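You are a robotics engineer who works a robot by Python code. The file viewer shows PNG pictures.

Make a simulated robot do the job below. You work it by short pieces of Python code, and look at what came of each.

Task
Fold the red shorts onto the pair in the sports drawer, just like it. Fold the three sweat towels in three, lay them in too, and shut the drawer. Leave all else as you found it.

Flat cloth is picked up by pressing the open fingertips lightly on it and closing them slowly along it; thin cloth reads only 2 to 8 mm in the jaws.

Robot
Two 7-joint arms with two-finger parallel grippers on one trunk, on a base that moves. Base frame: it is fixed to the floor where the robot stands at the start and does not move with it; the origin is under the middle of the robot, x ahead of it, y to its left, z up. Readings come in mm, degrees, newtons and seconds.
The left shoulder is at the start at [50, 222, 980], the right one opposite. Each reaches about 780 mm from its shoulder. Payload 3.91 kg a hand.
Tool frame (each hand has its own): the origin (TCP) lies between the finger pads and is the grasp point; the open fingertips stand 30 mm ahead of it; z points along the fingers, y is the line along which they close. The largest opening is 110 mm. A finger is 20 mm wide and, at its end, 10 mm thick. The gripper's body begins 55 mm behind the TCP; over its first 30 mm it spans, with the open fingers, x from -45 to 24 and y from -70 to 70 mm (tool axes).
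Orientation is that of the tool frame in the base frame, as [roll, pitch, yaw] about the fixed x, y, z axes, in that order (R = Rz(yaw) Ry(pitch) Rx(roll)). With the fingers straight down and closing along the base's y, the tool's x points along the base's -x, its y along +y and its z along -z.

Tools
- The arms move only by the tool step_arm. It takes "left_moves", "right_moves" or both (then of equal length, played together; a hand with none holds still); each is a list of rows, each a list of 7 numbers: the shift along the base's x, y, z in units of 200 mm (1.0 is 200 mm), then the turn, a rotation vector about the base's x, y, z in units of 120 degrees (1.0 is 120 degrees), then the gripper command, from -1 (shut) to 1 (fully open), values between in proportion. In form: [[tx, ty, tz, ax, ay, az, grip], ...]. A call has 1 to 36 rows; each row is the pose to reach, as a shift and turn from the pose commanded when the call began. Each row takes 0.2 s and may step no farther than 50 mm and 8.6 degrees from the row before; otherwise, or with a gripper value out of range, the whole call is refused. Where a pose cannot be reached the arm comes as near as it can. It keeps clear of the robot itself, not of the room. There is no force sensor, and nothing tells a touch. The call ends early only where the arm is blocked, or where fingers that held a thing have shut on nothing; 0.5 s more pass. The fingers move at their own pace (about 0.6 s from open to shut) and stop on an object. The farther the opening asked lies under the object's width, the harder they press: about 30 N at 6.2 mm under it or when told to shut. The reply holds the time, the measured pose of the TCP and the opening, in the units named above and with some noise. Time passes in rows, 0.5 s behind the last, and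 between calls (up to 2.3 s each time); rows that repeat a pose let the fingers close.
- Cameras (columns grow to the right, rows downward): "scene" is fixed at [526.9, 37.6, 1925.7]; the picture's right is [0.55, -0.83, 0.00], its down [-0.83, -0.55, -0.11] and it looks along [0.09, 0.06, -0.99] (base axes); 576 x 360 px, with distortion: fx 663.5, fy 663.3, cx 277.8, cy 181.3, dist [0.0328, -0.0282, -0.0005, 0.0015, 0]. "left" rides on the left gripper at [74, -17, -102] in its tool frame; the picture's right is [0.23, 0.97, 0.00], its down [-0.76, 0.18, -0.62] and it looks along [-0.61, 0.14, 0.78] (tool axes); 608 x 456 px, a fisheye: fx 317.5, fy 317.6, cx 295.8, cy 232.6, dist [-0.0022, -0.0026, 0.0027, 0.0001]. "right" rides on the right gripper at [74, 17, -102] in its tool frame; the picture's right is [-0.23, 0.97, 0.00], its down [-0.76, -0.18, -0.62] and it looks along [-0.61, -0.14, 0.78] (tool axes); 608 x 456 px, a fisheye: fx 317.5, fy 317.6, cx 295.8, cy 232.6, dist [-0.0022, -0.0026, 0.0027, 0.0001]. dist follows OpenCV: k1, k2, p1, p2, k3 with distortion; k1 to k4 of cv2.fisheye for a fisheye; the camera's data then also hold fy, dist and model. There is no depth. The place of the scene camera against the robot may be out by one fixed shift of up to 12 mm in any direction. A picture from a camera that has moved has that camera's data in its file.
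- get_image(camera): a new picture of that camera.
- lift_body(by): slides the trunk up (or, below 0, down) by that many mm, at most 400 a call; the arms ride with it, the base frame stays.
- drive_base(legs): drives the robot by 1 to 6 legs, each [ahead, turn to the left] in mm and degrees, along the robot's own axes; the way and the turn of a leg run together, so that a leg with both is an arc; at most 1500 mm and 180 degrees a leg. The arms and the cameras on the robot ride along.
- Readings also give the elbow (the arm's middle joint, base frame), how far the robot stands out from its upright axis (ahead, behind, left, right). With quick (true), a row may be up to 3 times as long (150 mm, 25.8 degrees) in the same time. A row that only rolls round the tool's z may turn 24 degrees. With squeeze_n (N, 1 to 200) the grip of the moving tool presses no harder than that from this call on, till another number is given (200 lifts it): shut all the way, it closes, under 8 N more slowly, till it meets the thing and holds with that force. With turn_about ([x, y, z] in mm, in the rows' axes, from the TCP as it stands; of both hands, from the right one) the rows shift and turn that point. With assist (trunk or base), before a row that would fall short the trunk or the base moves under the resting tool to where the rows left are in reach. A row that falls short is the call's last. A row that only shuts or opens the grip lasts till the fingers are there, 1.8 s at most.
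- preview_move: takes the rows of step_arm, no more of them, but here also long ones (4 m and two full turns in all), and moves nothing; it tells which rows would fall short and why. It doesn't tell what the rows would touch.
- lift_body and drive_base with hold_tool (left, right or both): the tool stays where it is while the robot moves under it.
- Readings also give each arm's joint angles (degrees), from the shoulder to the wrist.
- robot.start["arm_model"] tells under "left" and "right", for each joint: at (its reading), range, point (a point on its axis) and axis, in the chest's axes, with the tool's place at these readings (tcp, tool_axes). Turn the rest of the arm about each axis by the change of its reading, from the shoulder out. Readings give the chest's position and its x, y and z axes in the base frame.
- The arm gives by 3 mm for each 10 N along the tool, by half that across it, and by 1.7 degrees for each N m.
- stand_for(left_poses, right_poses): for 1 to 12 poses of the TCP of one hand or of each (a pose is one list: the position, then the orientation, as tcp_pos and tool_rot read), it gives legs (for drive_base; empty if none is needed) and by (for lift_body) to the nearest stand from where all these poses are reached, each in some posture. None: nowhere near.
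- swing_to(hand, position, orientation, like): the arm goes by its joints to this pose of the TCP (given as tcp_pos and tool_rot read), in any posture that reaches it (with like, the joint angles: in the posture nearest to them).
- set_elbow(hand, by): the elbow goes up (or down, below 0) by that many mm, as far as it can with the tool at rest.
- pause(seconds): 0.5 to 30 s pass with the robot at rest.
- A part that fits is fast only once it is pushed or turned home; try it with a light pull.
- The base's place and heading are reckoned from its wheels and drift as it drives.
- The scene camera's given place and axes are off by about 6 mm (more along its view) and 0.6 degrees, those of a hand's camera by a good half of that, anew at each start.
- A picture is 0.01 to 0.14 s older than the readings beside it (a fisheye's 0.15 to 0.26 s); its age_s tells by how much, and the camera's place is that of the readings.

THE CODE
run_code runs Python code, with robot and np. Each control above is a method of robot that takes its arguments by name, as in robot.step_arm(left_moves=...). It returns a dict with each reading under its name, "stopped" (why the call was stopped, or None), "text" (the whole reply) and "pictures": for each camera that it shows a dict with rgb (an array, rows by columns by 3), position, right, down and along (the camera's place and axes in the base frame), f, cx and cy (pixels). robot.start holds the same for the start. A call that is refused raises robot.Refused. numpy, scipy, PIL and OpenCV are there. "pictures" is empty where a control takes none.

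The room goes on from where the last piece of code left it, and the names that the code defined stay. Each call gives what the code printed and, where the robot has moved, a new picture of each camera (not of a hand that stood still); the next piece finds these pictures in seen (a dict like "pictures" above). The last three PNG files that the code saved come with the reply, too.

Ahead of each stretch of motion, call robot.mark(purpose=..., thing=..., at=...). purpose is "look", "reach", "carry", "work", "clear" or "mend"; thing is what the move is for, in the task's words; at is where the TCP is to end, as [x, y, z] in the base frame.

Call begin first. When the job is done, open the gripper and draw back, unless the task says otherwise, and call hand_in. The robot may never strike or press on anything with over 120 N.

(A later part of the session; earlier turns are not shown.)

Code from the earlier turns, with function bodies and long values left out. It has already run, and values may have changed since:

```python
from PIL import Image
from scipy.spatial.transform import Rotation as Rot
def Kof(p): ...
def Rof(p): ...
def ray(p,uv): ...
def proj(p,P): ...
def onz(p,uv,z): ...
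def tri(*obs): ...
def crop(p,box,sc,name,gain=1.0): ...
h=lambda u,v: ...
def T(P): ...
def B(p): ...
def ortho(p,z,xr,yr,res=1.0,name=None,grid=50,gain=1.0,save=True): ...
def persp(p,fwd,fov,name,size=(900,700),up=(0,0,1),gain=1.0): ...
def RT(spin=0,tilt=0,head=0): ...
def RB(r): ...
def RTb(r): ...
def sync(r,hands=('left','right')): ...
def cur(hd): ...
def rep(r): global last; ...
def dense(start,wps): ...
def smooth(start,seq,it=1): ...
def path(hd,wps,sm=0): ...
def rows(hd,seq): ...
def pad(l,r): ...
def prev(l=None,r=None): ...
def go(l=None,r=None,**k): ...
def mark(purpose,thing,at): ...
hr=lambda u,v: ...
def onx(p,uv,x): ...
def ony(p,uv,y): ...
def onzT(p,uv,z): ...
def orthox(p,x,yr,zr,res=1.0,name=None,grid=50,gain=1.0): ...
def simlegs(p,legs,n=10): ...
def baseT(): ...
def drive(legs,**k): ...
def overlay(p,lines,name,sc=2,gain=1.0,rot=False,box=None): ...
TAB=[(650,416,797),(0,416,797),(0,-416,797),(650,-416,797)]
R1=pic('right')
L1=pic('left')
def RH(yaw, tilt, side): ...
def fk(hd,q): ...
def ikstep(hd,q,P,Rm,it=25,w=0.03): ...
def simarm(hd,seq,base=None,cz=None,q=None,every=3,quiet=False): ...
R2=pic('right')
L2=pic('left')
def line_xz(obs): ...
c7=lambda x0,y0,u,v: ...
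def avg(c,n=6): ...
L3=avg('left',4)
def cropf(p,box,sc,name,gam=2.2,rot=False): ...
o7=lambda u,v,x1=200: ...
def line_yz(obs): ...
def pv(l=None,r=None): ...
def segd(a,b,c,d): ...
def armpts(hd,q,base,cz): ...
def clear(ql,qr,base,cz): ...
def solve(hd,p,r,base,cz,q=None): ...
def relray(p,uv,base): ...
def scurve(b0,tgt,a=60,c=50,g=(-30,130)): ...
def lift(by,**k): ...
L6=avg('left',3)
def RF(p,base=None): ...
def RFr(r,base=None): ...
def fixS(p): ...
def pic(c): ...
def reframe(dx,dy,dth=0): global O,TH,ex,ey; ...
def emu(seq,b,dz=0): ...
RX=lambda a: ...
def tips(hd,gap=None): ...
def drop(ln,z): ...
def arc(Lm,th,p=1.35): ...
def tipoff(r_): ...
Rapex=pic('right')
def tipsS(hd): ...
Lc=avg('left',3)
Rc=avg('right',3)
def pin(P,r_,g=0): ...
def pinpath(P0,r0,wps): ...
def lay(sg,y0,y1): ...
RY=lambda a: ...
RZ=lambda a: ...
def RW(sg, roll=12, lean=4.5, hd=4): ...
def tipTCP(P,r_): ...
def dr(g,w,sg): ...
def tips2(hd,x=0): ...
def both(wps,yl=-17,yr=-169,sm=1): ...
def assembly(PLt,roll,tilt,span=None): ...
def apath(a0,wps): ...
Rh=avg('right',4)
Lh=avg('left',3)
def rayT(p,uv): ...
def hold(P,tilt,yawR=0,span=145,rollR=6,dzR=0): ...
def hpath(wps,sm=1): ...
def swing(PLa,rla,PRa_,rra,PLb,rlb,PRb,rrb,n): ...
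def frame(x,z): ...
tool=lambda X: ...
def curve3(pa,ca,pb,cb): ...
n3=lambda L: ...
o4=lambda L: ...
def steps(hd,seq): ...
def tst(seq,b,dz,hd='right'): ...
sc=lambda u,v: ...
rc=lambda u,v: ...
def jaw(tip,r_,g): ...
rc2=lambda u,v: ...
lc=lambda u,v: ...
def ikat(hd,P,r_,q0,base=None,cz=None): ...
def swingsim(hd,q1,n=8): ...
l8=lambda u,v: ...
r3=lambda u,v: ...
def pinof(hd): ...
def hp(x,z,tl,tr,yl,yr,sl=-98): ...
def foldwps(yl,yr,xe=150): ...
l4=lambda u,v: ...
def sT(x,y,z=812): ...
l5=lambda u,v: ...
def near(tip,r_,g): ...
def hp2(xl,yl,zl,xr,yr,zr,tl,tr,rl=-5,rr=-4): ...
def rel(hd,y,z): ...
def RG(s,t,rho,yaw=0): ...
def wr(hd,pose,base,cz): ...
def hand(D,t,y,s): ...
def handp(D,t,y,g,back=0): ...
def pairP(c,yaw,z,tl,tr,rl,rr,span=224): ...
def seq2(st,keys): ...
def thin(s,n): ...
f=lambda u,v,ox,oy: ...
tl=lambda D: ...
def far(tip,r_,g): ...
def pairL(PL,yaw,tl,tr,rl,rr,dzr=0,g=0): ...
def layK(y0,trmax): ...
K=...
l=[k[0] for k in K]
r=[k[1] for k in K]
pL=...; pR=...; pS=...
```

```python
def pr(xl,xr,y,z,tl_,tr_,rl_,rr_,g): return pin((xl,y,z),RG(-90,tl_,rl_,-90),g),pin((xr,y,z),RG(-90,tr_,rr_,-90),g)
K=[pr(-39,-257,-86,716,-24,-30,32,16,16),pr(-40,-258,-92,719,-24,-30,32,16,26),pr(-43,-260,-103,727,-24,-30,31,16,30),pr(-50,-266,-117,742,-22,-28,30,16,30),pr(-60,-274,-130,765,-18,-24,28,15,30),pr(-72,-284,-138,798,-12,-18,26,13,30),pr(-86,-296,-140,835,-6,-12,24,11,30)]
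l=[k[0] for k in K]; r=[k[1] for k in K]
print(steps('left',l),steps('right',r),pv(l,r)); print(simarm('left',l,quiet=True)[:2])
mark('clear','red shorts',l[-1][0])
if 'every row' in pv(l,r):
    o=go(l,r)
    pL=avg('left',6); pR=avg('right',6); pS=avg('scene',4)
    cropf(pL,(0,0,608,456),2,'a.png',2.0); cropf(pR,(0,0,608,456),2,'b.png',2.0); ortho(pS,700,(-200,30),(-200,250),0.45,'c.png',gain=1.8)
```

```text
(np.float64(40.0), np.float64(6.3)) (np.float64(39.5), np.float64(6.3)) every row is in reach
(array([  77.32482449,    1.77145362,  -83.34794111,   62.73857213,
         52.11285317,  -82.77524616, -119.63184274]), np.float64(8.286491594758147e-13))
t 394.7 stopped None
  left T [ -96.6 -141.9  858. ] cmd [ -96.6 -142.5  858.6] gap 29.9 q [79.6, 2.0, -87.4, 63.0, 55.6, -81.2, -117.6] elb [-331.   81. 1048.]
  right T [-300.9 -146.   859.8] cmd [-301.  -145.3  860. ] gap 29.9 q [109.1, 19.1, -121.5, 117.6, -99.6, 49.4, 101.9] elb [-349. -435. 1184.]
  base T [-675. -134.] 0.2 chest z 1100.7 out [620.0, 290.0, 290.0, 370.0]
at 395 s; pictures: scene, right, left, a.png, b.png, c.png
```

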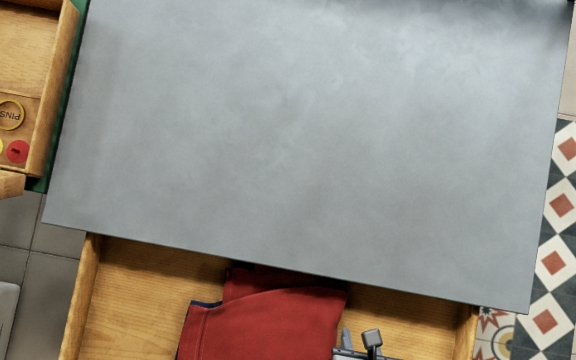

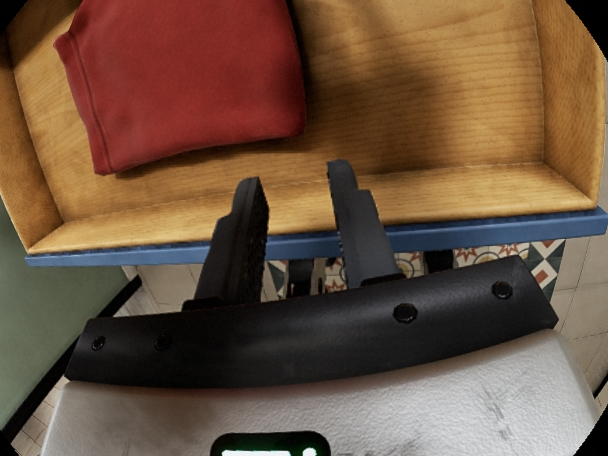

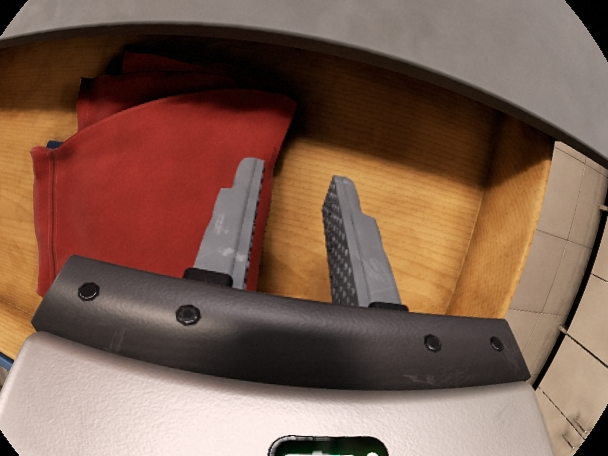

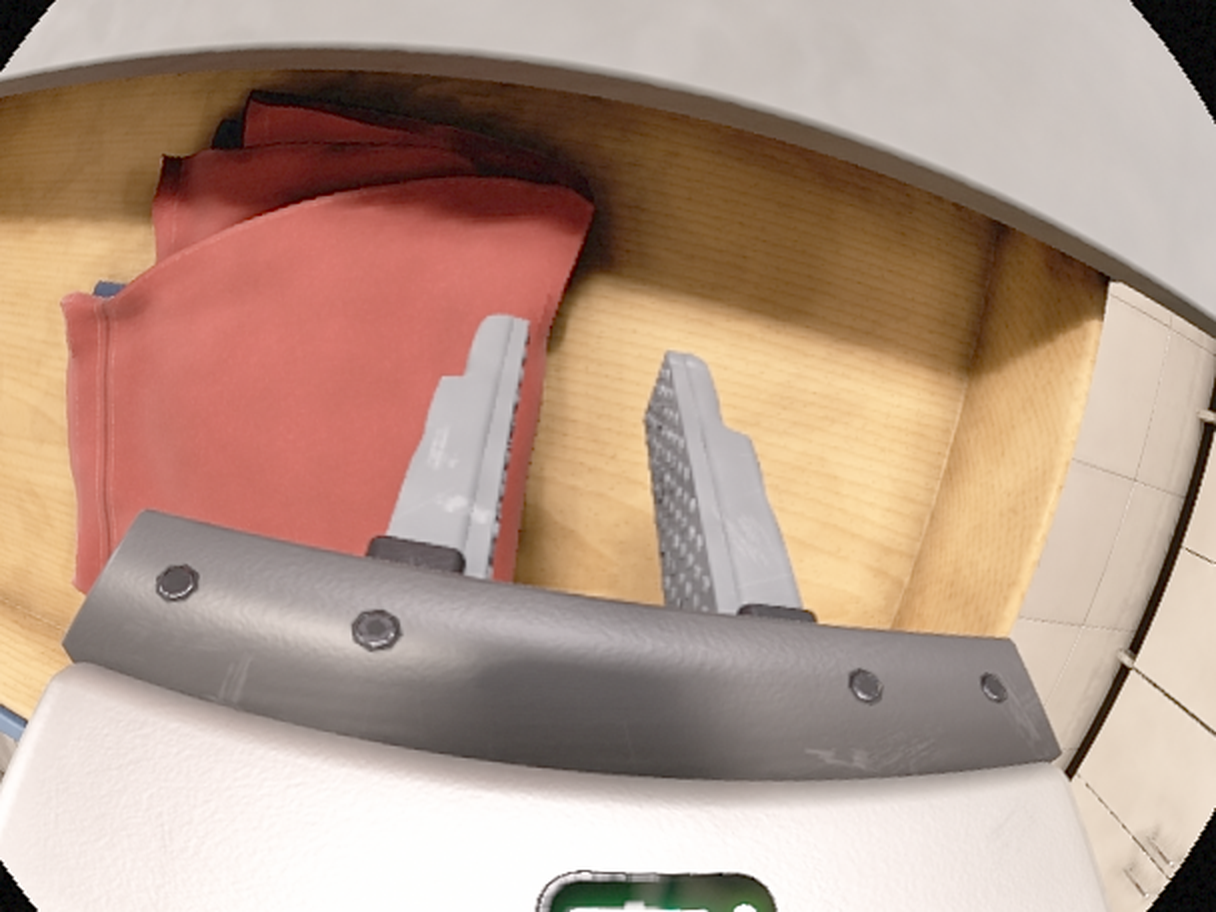

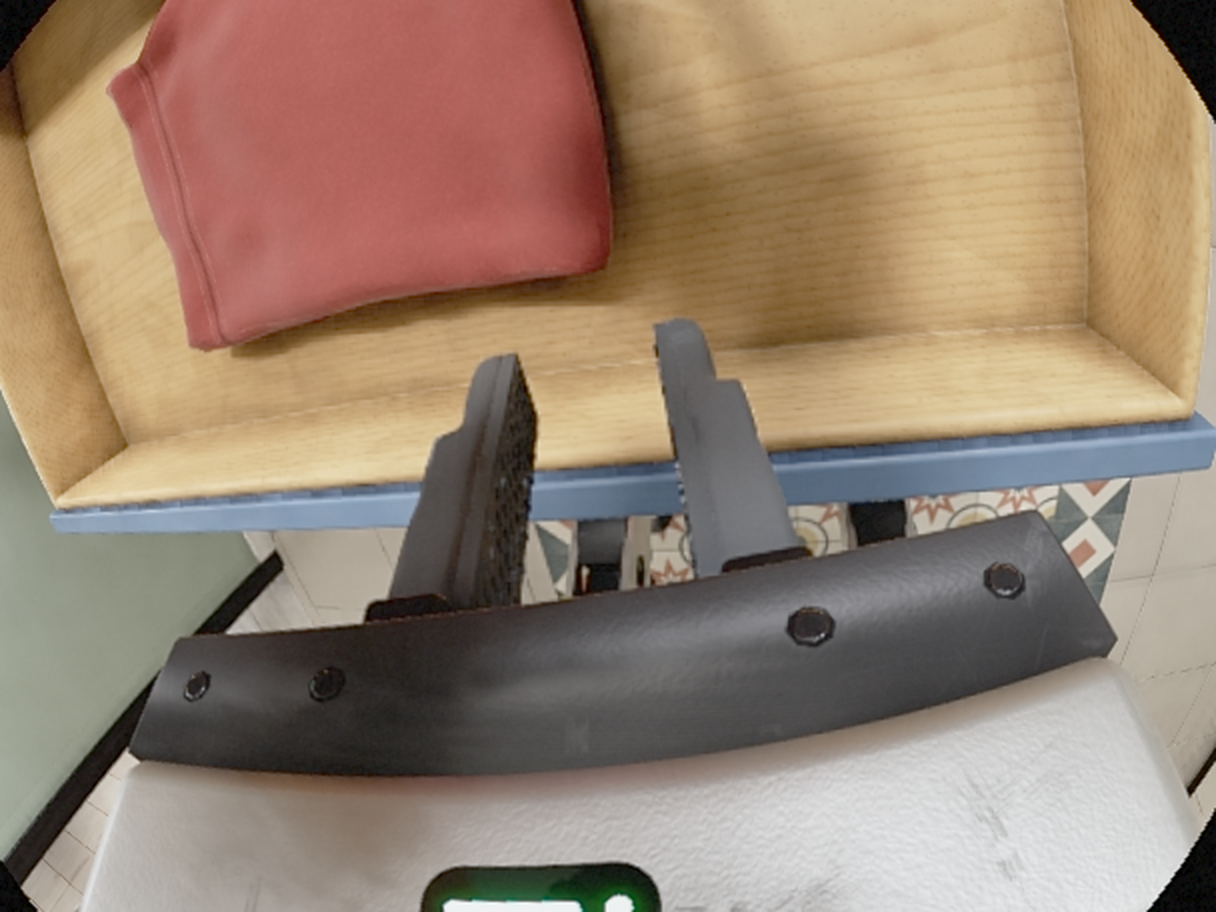

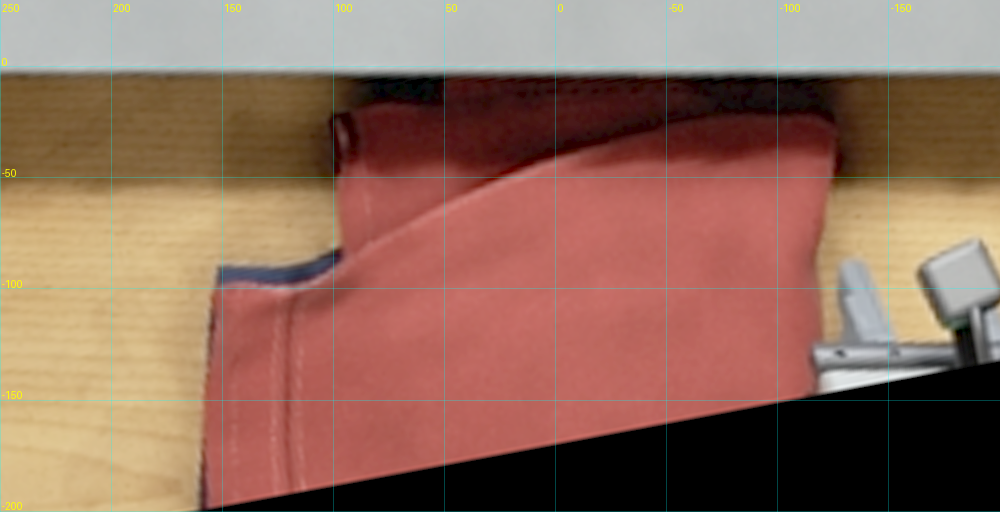

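```python
def triT(*obs):
    X,e=tri(*obs); return T(X).round(0),e
print(triT((pL,(31.5,149)),(pR,(54,45))), triT((pL,(37.5,292)),(pR,(95,173))))
Sdr,Ldr,Rdr=pS,pL,pR
ortho(pR,712,(-400,60),(-380,380),0.8,'a.png',gain=1.8); ortho(pL,712,(-400,60),(-380,380),0.8,'b.png',gain=1.8)
for uv in [(543,162),(64,221),(270,186)]: print('R floor',onzT(pR,uv,678).round(0))
for uv in [(596,209),(28,253),(420,222)]: print('R top',onzT(pR,uv,762).round(0))
for uv in [(503,112),(450,305),(330,60)]: print('L floor',onzT(pL,uv,678).round(0))
```

```text
(array([-104.,  150.,  721.]), [1.3, 1.3]) (array([-277.,  148.,  716.]), [0.3, 0.3])
R floor [[-346. -341.  678.]]
R floor [[-343.  344.  678.]]
R floor [[-345.  -59.  678.]]
R top [[-357. -354.  762.]]
R top [[-356.  371.  762.]]
R top [[-356. -201.  762.]]
L floor [[  38. -342.  678.]]
L floor [[-189. -342.  678.]]
L floor [[  30. -145.  678.]]
at 395 s; pictures: a.png, b.png
```

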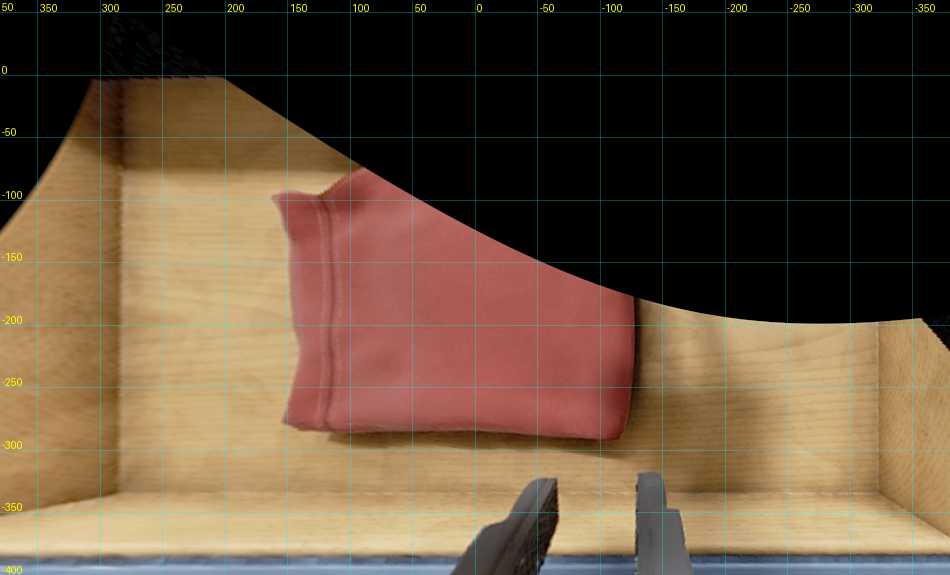

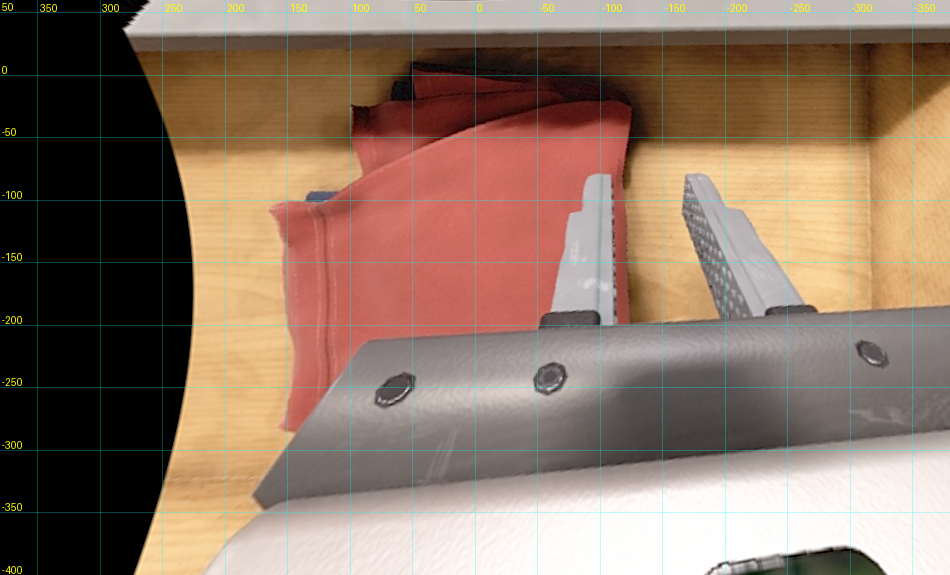

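```python
def sheet(ps,name,g=1.5):
    ims=[(255*(p['rgb']/255.)**(1/g)).astype(np.uint8) for p in ps]
    while len(ims)%2: ims.append(np.zeros_like(ims[0]))
    Image.fromarray(np.vstack([np.hstack(ims[i:i+2]) for i in range(0,len(ims),2)])).save(name)
st=robot.start['pictures']
sheet([st['left'],st['right'],L1,R1],'a.png'); sheet([L2,R2,L3,L6],'b.png')
for n,p in [('sl',st['left']),('sr',st['right']),('L1',L1),('R1',R1),('L2',L2),('R2',R2),('L3',L3),('L6',L6)]: print(n,T(p['position']).round(0))
```

```text
sl [-114.  221. 1089.]
sr [-159.  -45. 1105.]
L1 [-367.  128. 1161.]
R1 [-294.  -80. 1105.]
L2 [-326.  146. 1182.]
R2 [-195. -111.  747.]
L3 [-325.  146. 1181.]
L6 [ -20.  229. 1182.]
at 395 s; pictures: a.png, b.png
```

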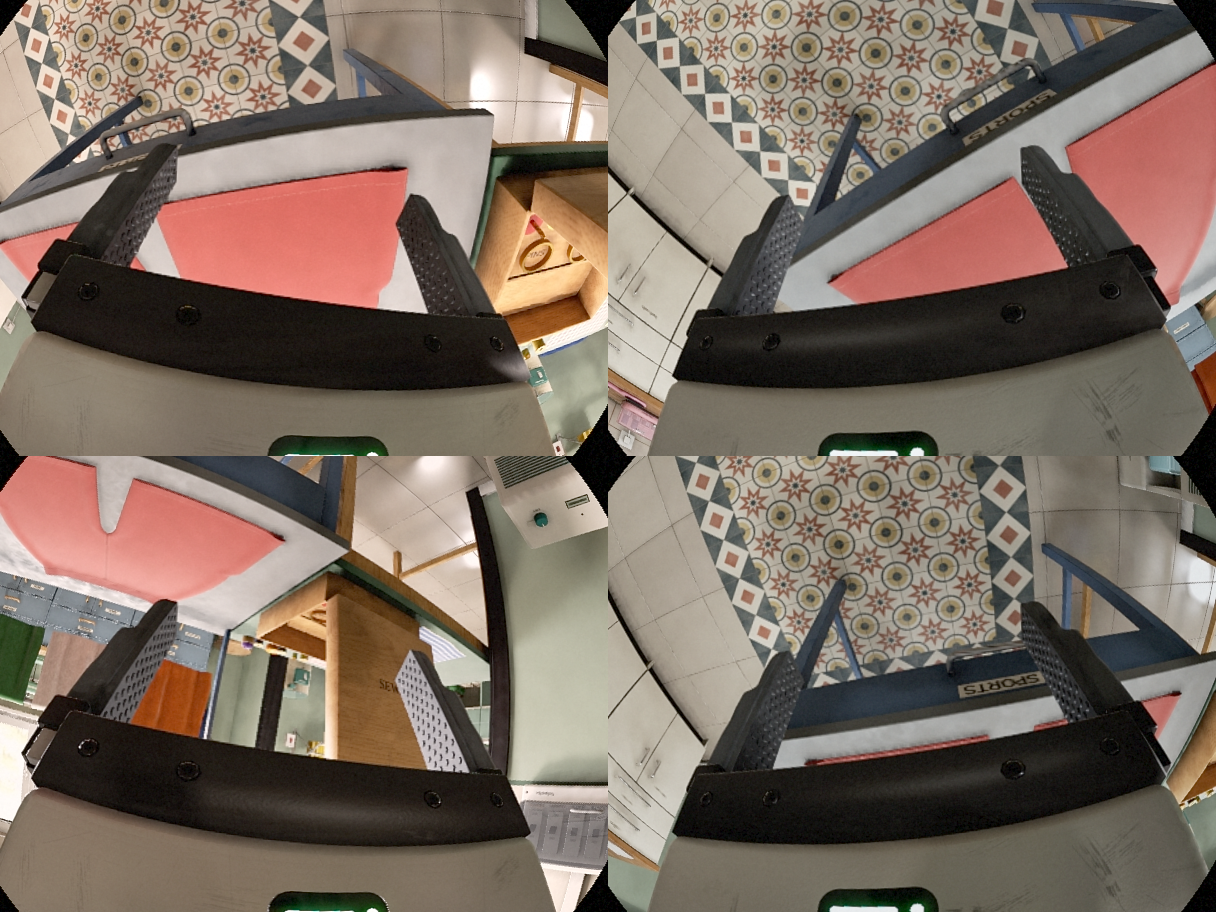

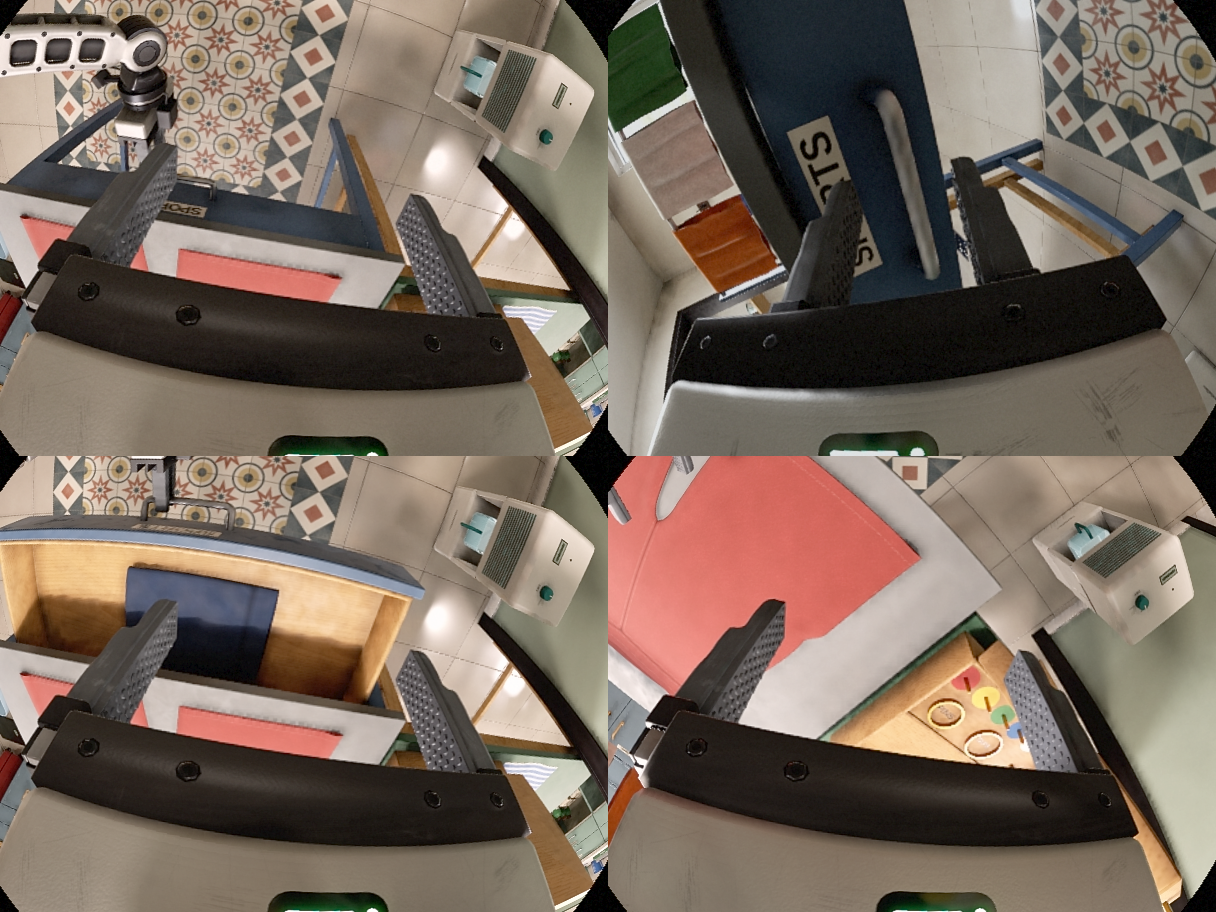

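```python
print('feet',onzT(L2,(333,119),0).round(0),onzT(R1,(232,122),0).round(0),onzT(R1,(437,90),0).round(0),onzT(st['left'],(138,98),0).round(0),onzT(st['left'],(347,50),0).round(0))
print('dehum',[onzT(L2,uv,0).round(0) for uv in[(432,100),(458,36)]], onzT(L2,(481,160),0).round(0))
print(triT((L2,(432,100)),(L6,(424,82))))
ortho(L2,0,(-900,500),(-700,1100),2,'a.png',grid=100,gain=1.5)
ortho(R1,0,(-900,500),(-900,900),2,'b.png',grid=100,gain=1.8)
```

```text
feet [[ 21. 370.   0.]] [[   8. -392.    0.]] [[ 32. 369.   0.]] [[  13. -392.    0.]] [[ 15. 370.   0.]]
dehum [array([[-172.,  730.,    0.]]), array([[-459.,  740.,    0.]])] [[  -0. 1083.    0.]]
(array([-195.,  647.,  170.]), [1.6, 1.6])
at 395 s; pictures: a.png, b.png
```

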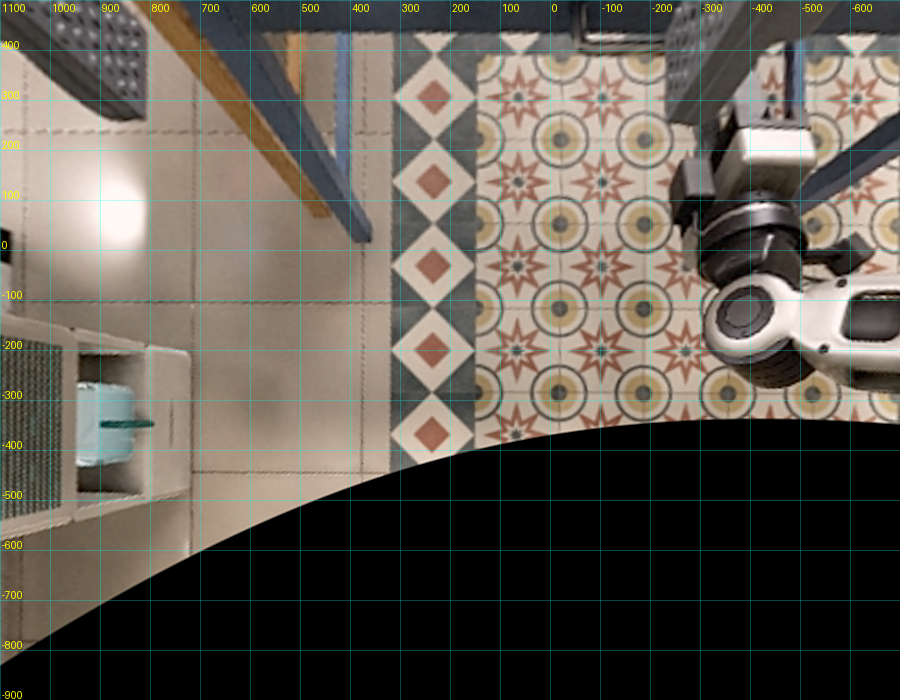

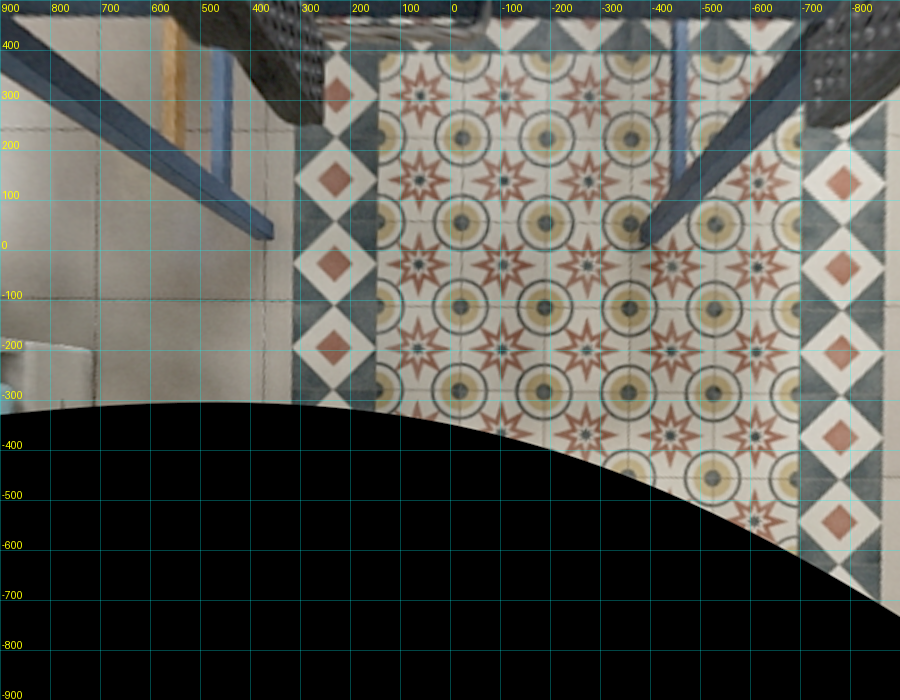

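```python
cands={k:v for k,v in globals().items() if isinstance(v,dict) and 'rgb' in v and v['rgb'].shape[:2]==(456,608)}
tp=B(np.array([[560,y,z] for y in(-260,0,278) for z in (960,)],float))
for k,p in cands.items():
    uv=proj(p,tp); d=(tp-p['position'])@np.array(p['along'])
    ok=(uv[:,0]>5)&(uv[:,0]<603)&(uv[:,1]>5)&(uv[:,1]<330)&(d>0)
    if ok.any(): print(k,T(p['position']).round(0),ok.astype(int))
```

```text
LK1 [-144.  174. 1161.] [1 1 1]
L1 [-367.  128. 1161.] [1 1 1]
R2 [-195. -111.  747.] [1 1 1]
R6 [ 42. -65. 956.] [0 1 1]
Lapex [ -36.  -12. 1140.] [1 1 1]
Rapex [3.080e+02 1.000e+00 1.002e+03] [1 1 1]
La [ -36.  -10. 1138.] [1 1 1]
Ra [ 307.    3. 1002.] [1 1 1]
Lb [101. -70. 972.] [1 0 0]
Rb [ 115. -276.  972.] [0 1 0]
Lc [ 123.  -61. 1137.] [1 1 1]
Rc [ 122. -220. 1138.] [1 1 1]
Ld0 [-153.   16.  944.] [1 0 0]
Ld [-153.   16.  944.] [1 0 0]
Rd [-165. -297.  937.] [0 1 1]
Lf [ -29.   76. 1263.] [1 1 0]
Rf [  -5. -118. 1300.] [1 0 0]
Rh [  69. -206. 1400.] [1 1 1]
Lh [  32.  -23. 1495.] [1 1 1]
Ri [ 114. -258. 1376.] [0 1 1]
Rj [  86. -172. 1334.] [0 1 1]
Rk [  87. -180. 1334.] [0 1 1]
Lm [  42.   76. 1446.] [1 1 0]
Rm [  69. -108. 1479.] [1 0 0]
Rn [  67. -229. 1386.] [0 1 1]
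Ro [ 148. -177. 1425.] [0 1 1]
Lhem [-198.  -37.  851.] [1 1 0]
at 395 s; pictures: none, as the robot has not moved
```

```python
def ox(p,x=560,g=1.6,res=0.8): return np.array(Image.fromarray(orthox(p,x,(-460,460),(880,1220),res,None,gain=g)))
Image.fromarray(np.vstack([ox(Rapex),ox(Lc)])).save('a.png')
Image.fromarray(np.vstack([ox(Rh),ox(Lh)])).save('b.png')
sheet([Rapex,Lc,Rc,Rh],'c.png')
```

```text
at 395 s; pictures: a.png, b.png, c.png
```

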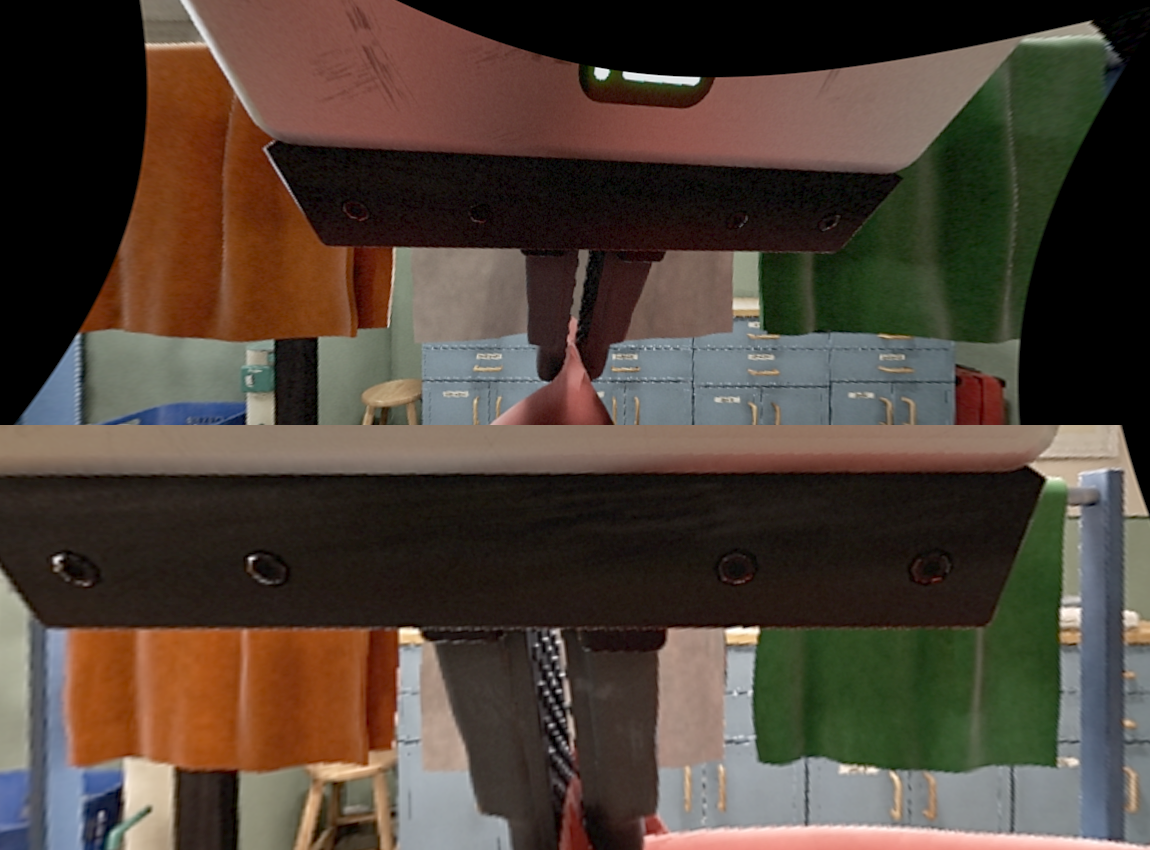

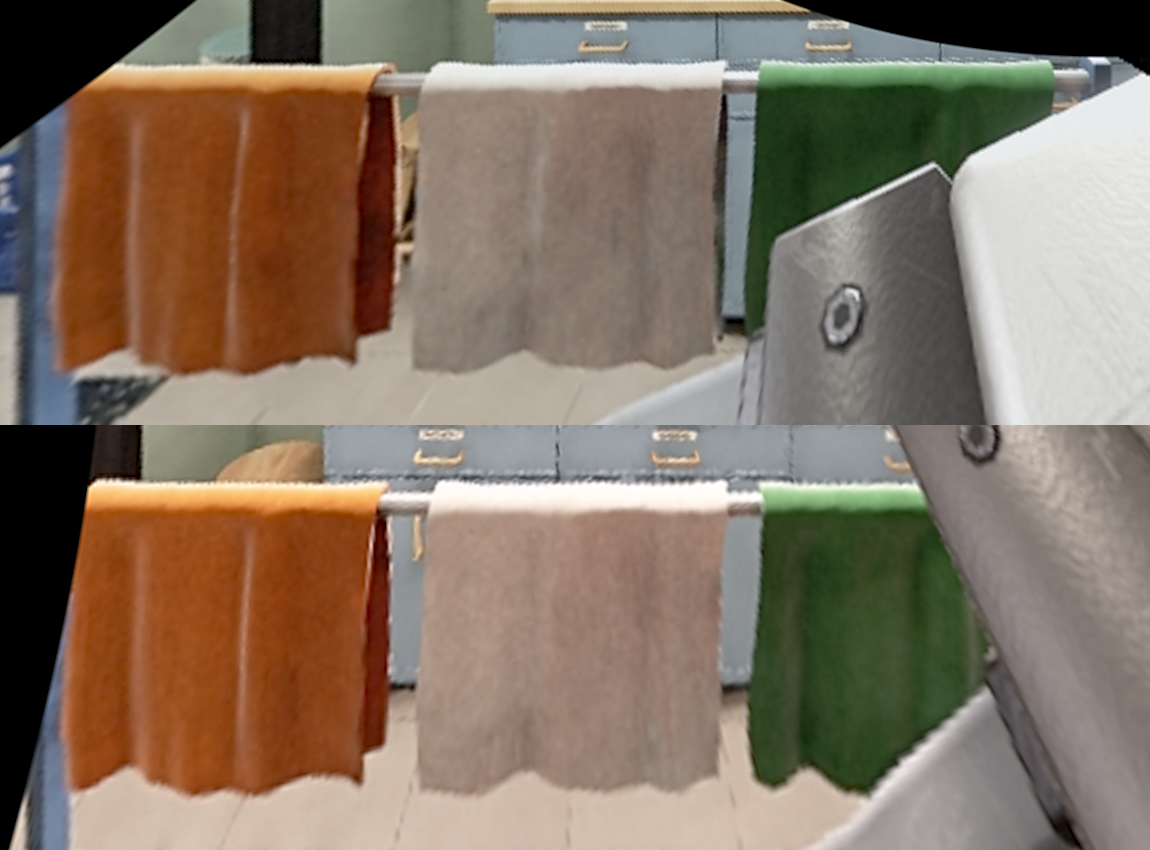

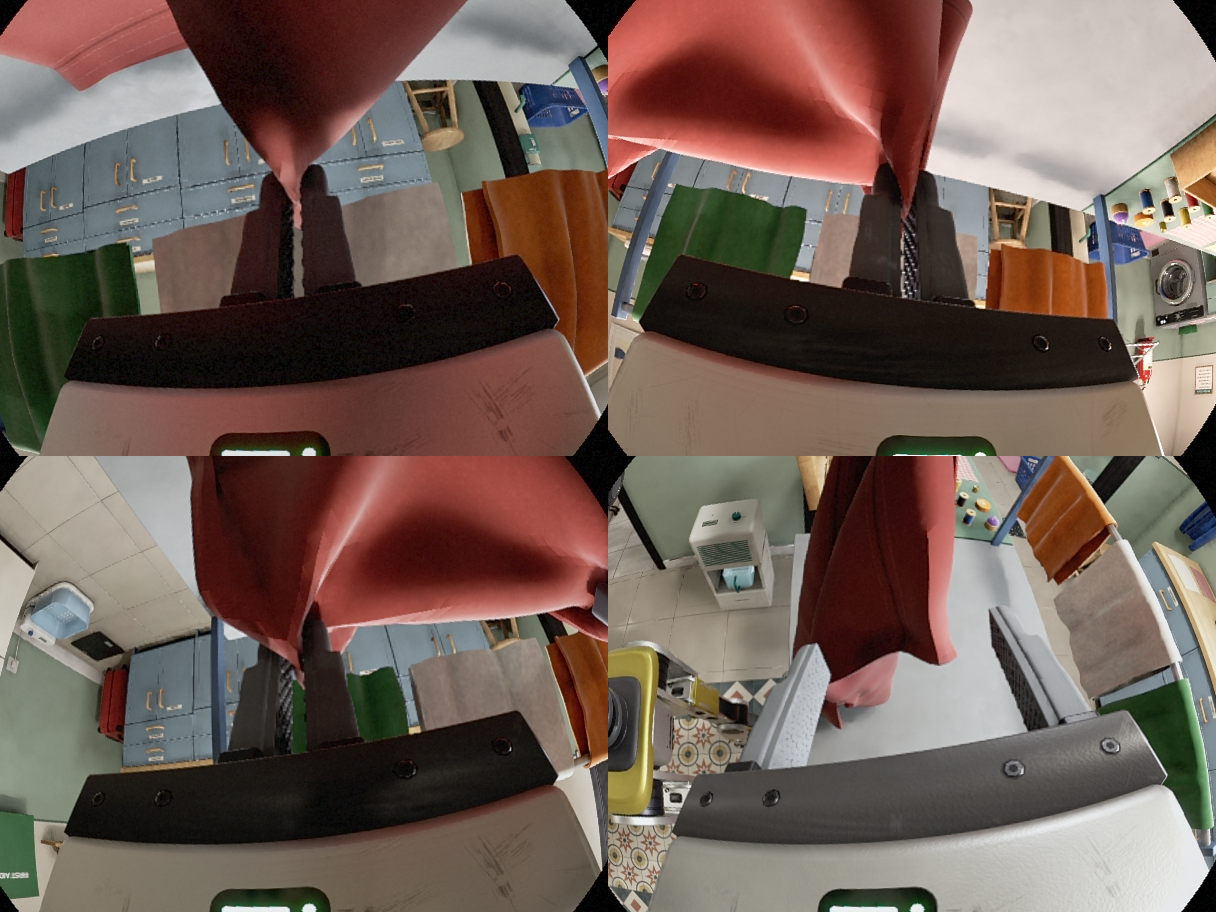

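```python
print('panel outer top',[onzT(Rdr,uv,768).round(0) for uv in[(420,250),(150,262),(590,236)]])
def RP(pitch,yaw,spin=-90):  # fingers forward, pitch up, yaw left, closing in the vertical plane
    return RZ(yaw)*RT(spin,90+pitch,0)
bt=(-235,0,0)
for cz_ in (1100,1060):
  for pit,yw in((20,15),(25,15),(25,25)):
    a=jaw((562,100,965),RP(pit,-yw),60); b_=jaw((562,-100,965),RP(pit,yw),60)
    print(cz_,pit,yw,wr('left',a,bt,cz_),wr('right',b_,bt,cz_))
# right hand push
def tipP(P,r_,g=0): return (np.array(P,float)-30*r_.as_matrix()[:,2],r_,g)
for yp,hdg in((-230,0),(-230,-15),(-150,0),(-280,-20)):
    s=path('right',[(*tipP((-385,yp,800),RT(-100,12,hdg),10),None),(*tipP((-392,yp,735),RT(-90,25,hdg),6),None),(*tipP((-200,yp,715),RT(-90,40,hdg),6),None),(*tipP((5,yp,705),RT(-90,52,hdg),6),None)])
    print(yp,hdg,len(s),pv(None,s)); q,w,E=simarm('right',s,quiet=True); print(q.round(0),w)
```

```text
panel outer top [array([[-376., -200.,  768.]]), array([[-375.,   54.,  768.]]), array([[-377., -348.,  768.]])]
1100 20 15 (571, 587, 156) (571, 587, -156)
1100 25 15 (582, 592, 154) (582, 592, -154)
1100 25 25 (590, 604, 189) (590, 604, -189)
1060 20 15 (559, 587, 156) (559, 587, -156)
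1060 25 15 (569, 592, 154) (569, 592, -154)
1060 25 25 (578, 604, 189) (578, 604, -189)
-230 0 24 every row is in reach
[  71.   11. -114.   54. -159.   39.    7.] 7.760385735381293e-13
-230 -15 24 every row is in reach
[  72.    1. -120.   45. -148.   49.    0.] 4.963691165494877e-13
-150 0 24 every row is in reach
[  71.   -4. -119.   40. -150.   39.    7.] 7.954606130756189e-13
-280 -20 24 every row is in reach
[  73.    7. -119.   48. -149.   51.   -3.] 4.864496388418169e-13
at 395 s; pictures: scene
```

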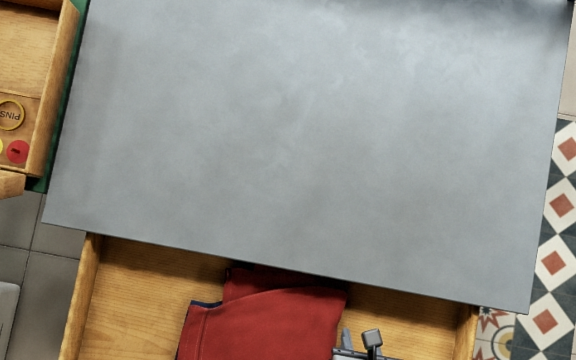

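```python
def mirR(r):
    M=np.diag([1,-1,1.]); return Rot.from_matrix(M@r.as_matrix()@np.diag([1,-1,1.]))
def mir(p,yc=0): P=np.array(p[0],float).copy(); P[1]=2*yc-P[1]; return (P,mirR(p[1]),p[2])
def RLt(tilt,yaw=0,roll=0): return RZ(yaw)*RY(-tilt)*RX(roll)*RT(-90,0,0)   # left hand; tilt 90 = level, more = up
bt=(-235,0,0)
W=(np.array([325,105,1000.]),RLt(105,-12),95)
b0=baseT(); Wn=(W[0]+[b0[0]+235,b0[1],0],W[1],95)
sW=path('left',[(*Wn,None)]); qW,w,E=simarm('left',sW,every=4); print(w,len(sW),pv(sW))
cyc=dense(W,[(*jaw((562,100,950),RLt(105,-12),95),None),(*pin((510,100,985),RLt(105,-12)),3),(*pin((400,100,1090),RLt(100,-10)),None),(*pin((370,100,1250),RLt(95,-8)),None),(*pin((400,100,1470),RLt(90,-5)),None),
  (*pin((330,100,1265),RLt(60,0)),None),(*pin((230,100,1195),RLt(40,0)),None),(*pin((20,100,970),RLt(-5,0)),None),(*pin((160,100,815),RLt(-25,0)),None)])
q,w,E=simarm('left',cyc,bt,1100,qW,every=2); print(w)
for qg in ([qW[0],qW[1],qW[2],qW[3],qW[4],qW[5],qW[6]],[qW[0],qW[1],qW[2],qW[3],-qW[4],qW[5],-qW[6]],[qW[0],qW[1],qW[2],qW[3],qW[4],-qW[5],qW[6]],[qW[0],qW[1],qW[2],qW[3],-qW[4],-qW[5],-qW[6]]):
    p_,R_,_,_=fk('right',np.array(qg)); pl,Rl,_,_=fk('left',qW); print(p_.round(0),pl.round(0),np.degrees((Rot.from_matrix(R_)*mirR(Rot.from_matrix(Rl)).inv()).magnitude()).round(0))
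```

```text
0 [ -98. -135.  868.] [  79.    8.  -86.   72.   54.  -77. -111.] err 0 0 elb [-333.  111. 1047.]
4 [-103. -105.  906.] [ 73.  26. -80.  96.  38. -62. -86.] err 0 0 elb [-362.  204. 1023.]
8 [-108.  -74.  943.] [ 57.  36. -69. 108.  10. -48. -60.] err 0 0 elb [-411.  250.  971.]
12 [-112.  -44.  981.] [ 35.  32. -49. 110. -27. -38. -33.] err 0 0 elb [-466.  234.  895.]
14 [-115.  -29. 1000.] [ 25.  23. -38. 109. -47. -33. -18.] err 0 0 elb [-493.  196.  856.]
5.094028091339002e-13 15 every row is in reach
0 [364. 106. 998.] [ 30.  21. -37. 100. -48. -28. -16.] err 0 0 elb [-30. 316. 863.]
2 [443. 107. 993.] [ 38.  11. -31.  78. -60. -16.  -6.] err 0 0 elb [ 11. 271. 881.]
4 [522. 109. 988.] [  57.    7.  -43.   45. -105.  -18.   52.] err 0 0 elb [ 72. 247. 950.]
6 [497. 106. 982.] [ 50.   9. -38.  56. -95. -16.  36.] err 0 0 elb [ 52. 255. 921.]
8 [ 458.  105. 1005.] [ 44.  13. -37.  75. -54. -19.  -6.] err 0 0 elb [ 30. 280. 901.]
10 [ 402.  105. 1059.] [ 48.  25. -46.  96. -28. -38. -21.] err 0 0 elb [ 30. 333. 925.]
12 [ 367.  104. 1126.] [ 56.  28. -47. 108. -12. -53. -31.] err 0 0 elb [ 46. 350. 961.]
14 [ 352.  104. 1207.] [ 69.  27. -46. 109.   2. -65. -39.] err 0 0 elb [  73.  344. 1014.]
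16 [ 349.  103. 1285.] [ 82.  23. -44. 103.  13. -72. -44.] err 0 0 elb [  93.  327. 1074.]
18 [ 359.  103. 1359.] [ 94.  19. -43.  89.  20. -73. -50.] err 0 0 elb [ 100.  304. 1136.]
20 [ 369.  102. 1433.] [107.  12. -44.  70.  26. -72. -56.] err 0 0 elb [  91.  273. 1202.]
22 [ 361.  102. 1432.] [112.  11. -45.  66.  30. -78. -57.] err 0 0 elb [  84.  266. 1222.]
24 [ 334.  101. 1355.] [107.  16. -48.  80.  37. -93. -49.] err 0 0 elb [  89.  289. 1198.]
26 [ 307.  100. 1278.] [ 105.   20.  -54.   90.   47. -102.  -39.] err 0 0 elb [  87.  311. 1184.]
28 [ 245.  100. 1236.] [ 110.   26.  -61.   98.   68. -108.  -27.] err 0 0 elb [  70.  336. 1205.]
30 [ 186.  100. 1184.] [ 117.   31.  -71.  107.   89. -106.  -15.] err 0 0 elb [  48.  361. 1224.]
32 [ 131.  100. 1121.] [ 119.   35.  -79.  117.  103. -101.   -7.] err 0 0 elb [  36.  378. 1227.]
34 [  77.  100. 1058.] [117.  37. -85. 126. 112. -95.  -0.] err 0 0 elb [  36.  386. 1214.]
36 [ 22. 100. 996.] [110.  38. -90. 133. 116. -88.   5.] err 0 0 elb [  47.  388. 1187.]
38 [ 82. 100. 933.] [100.  36. -97. 119. 109. -87.  -9.] err 0 0 elb [  64.  381. 1140.]
40 [141. 100. 870.] [  90.   30. -100.   97.  108.  -89.  -24.] err 0 0 elb [  82.  354. 1097.]
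41 [171. 100. 839.] [  85.   25. -100.   84.  108.  -91.  -33.] err 0 0 elb [  91.  332. 1074.]
1.1409664676219694e-10
[ 560. -103. -101.] [ 560.  103. -101.] 0.0
[ 497.    5. -182.] [ 560.  103. -101.] 125.0
[407.  32. -77.] [ 560.  103. -101.] 65.0
[471. -76.   5.] [ 560.  103. -101.] 143.0
at 395 s; pictures: scene
```

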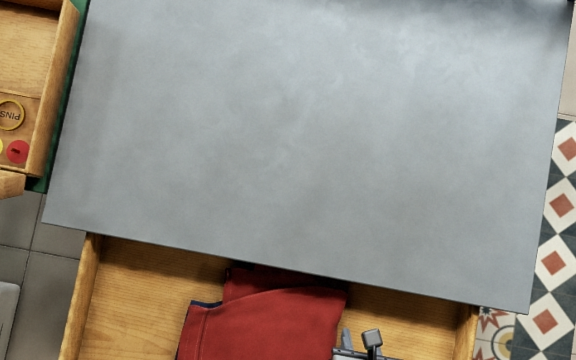

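```python
def RS(rho): return RG(-90,0,rho,-90)
def pushp(x,z,rho,y=-225,g=20):  # x: panel face touched by the tips' upper edge
    r_=RS(rho); return tipP((x-10*np.cos(np.radians(rho)),y,z),r_,g)
r=path('right',[(*tipP((-345,-170,825),RG(-90,-8,12,-90),26),1),(*tipP((-385,-195,805),RG(-90,-4,14,-90),22),1),(*pushp(-396,772,17,-215),1),(*pushp(-391,745,20,-223),1),(*pushp(-381,736,21),1),(*pushp(-369,735,22),1),(*pushp(-348,734,23),1),(*pushp(-315,733,25),1),(*pushp(-70,727,41),6),(*pushp(-36,726,43),1),(*pushp(-12,725,44),1),(*pushp(2,725,44),1),(*pushp(9,725,44),1)])
b0=baseT(); WL=(np.array([b0[0]+540,b0[1]+112,1060.]),RLt(95,-10),95)
l=path('left',[(*WL,len(r))],1)
print(len(r),steps('left',l),steps('right',r),pv(l,r))
qL,w,E=simarm('left',l,every=4); qR,w,E=simarm('right',r,every=2)
```

```text
18 (np.float64(13.2), np.float64(6.1)) (np.float64(58.2), np.float64(5.0)) every row is in reach
0 [ -99. -136.  870.] [  80.    7.  -87.   70.   55.  -79. -112.] err 0 0 elb [-332.  105. 1050.]
4 [-107. -109.  915.] [ 78.  23. -82.  92.  46. -70. -90.] err 0 0 elb [-349.  186. 1045.]
8 [-116.  -82.  959.] [ 71.  34. -75. 107.  30. -62. -69.] err 0 0 elb [-379.  238. 1023.]
12 [-124.  -55. 1004.] [ 61.  39. -66. 117.  10. -58. -48.] err 0 0 elb [-410.  263.  989.]
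16 [-133.  -29. 1049.] [ 49.  38. -55. 121. -12. -58. -28.] err 0 0 elb [-433.  259.  950.]
17 [-135.  -22. 1060.] [ 47.  37. -53. 122. -18. -59. -24.] err 0 0 elb [-437.  254.  939.]
0 [-351. -174.  854.] [ 108.   22. -121.  129. -108.   57.  113.] err 0 0 elb [-351. -450. 1177.]
2 [-414. -215.  801.] [  93.   20. -125.  140. -129.   77.  129.] err 0 0 elb [-338. -441. 1104.]
4 [-401. -225.  764.] [  81.   25. -125.  136. -143.   82.  124.] err 0 0 elb [-352. -466. 1048.]
6 [-369. -225.  762.] [  78.   29. -120.  132. -144.   81.  116.] err 0 0 elb [-362. -484. 1036.]
8 [-297. -225.  758.] [  77.   31. -115.  121. -145.   76.  106.] err 0 0 elb [-367. -492. 1034.]
10 [-217. -225.  755.] [  76.   30. -111.  107. -147.   69.   98.] err 0 0 elb [-365. -486. 1029.]
12 [-137. -225.  751.] [  75.   25. -108.   91. -148.   60.   91.] err 0 0 elb [-358. -466. 1022.]
14 [ -64. -225.  748.] [  74.   19. -107.   72. -148.   50.   86.] err 0 0 elb [-349. -432. 1014.]
16 [ -26. -225.  747.] [  73.   13. -107.   58. -143.   43.   80.] err 0 0 elb [-344. -405. 1011.]
17 [ -19. -225.  747.] [  73.   12. -107.   56. -142.   42.   78.] err 0 0 elb [-343. -399. 1010.]
at 395 s; pictures: scene
```

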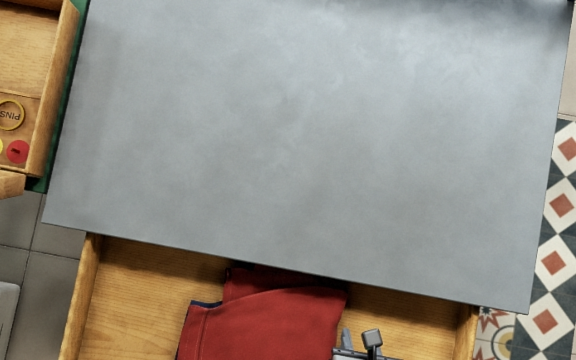

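```python
r=path('right',[(*tipP((-325,-155,829),RG(-90,-10,12,-90),28),1),(*tipP((-358,-177,822),RG(-90,-7,13,-90),25),1),(*tipP((-388,-198,802),RG(-90,-4,15,-90),22),1),(*pushp(-396,772,17,-215),1),(*pushp(-391,745,20,-223),1),(*pushp(-381,736,21),1),(*pushp(-369,735,22),1),(*pushp(-348,734,23),1),(*pushp(-315,733,25),1),(*pushp(-70,727,41),6),(*pushp(-36,726,43),1),(*pushp(-12,725,44),1),(*pushp(4,725,44),1),(*pushp(12,725,44),1)])
l=path('left',[(*WL,len(r))],1)
print(len(r),steps('left',l),steps('right',r),pv(l,r))
mark('work','sports drawer',r[-1][0])
o=go(l,r)
pS=avg('scene',4); pR=avg('right',3)
overlay(pS,tips2('right')+[[(-26.5,-70,702),(-26.5,70,702)]]+TAB,'s.png',4,1.4,box=(200,220,500,360))
```

```text
19 (np.float64(12.5), np.float64(5.8)) (np.float64(41.8), np.float64(4.5)) every row is in reach
t 399.4 stopped None
  left T [-135.8  -21.8 1059.2] cmd [-134.8  -21.8 1060. ] gap 95.0 q [45.6, 35.9, -51.4, 122.2, -17.3, -59.0, -25.4] elb [-438.  252.  934.]
  right T [ -20.5 -224.4  746.2] cmd [ -16.  -225.   746.6] gap 18.7 q [80.8, 8.8, -124.3, 55.9, -133.2, 36.3, 87.1] elb [-332. -383. 1042.]
  base T [-675. -134.] 0.2 chest z 1100.6 out [680.0, 290.0, 460.0, 330.0]
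at 399 s; pictures: scene, right, left, s.png
```

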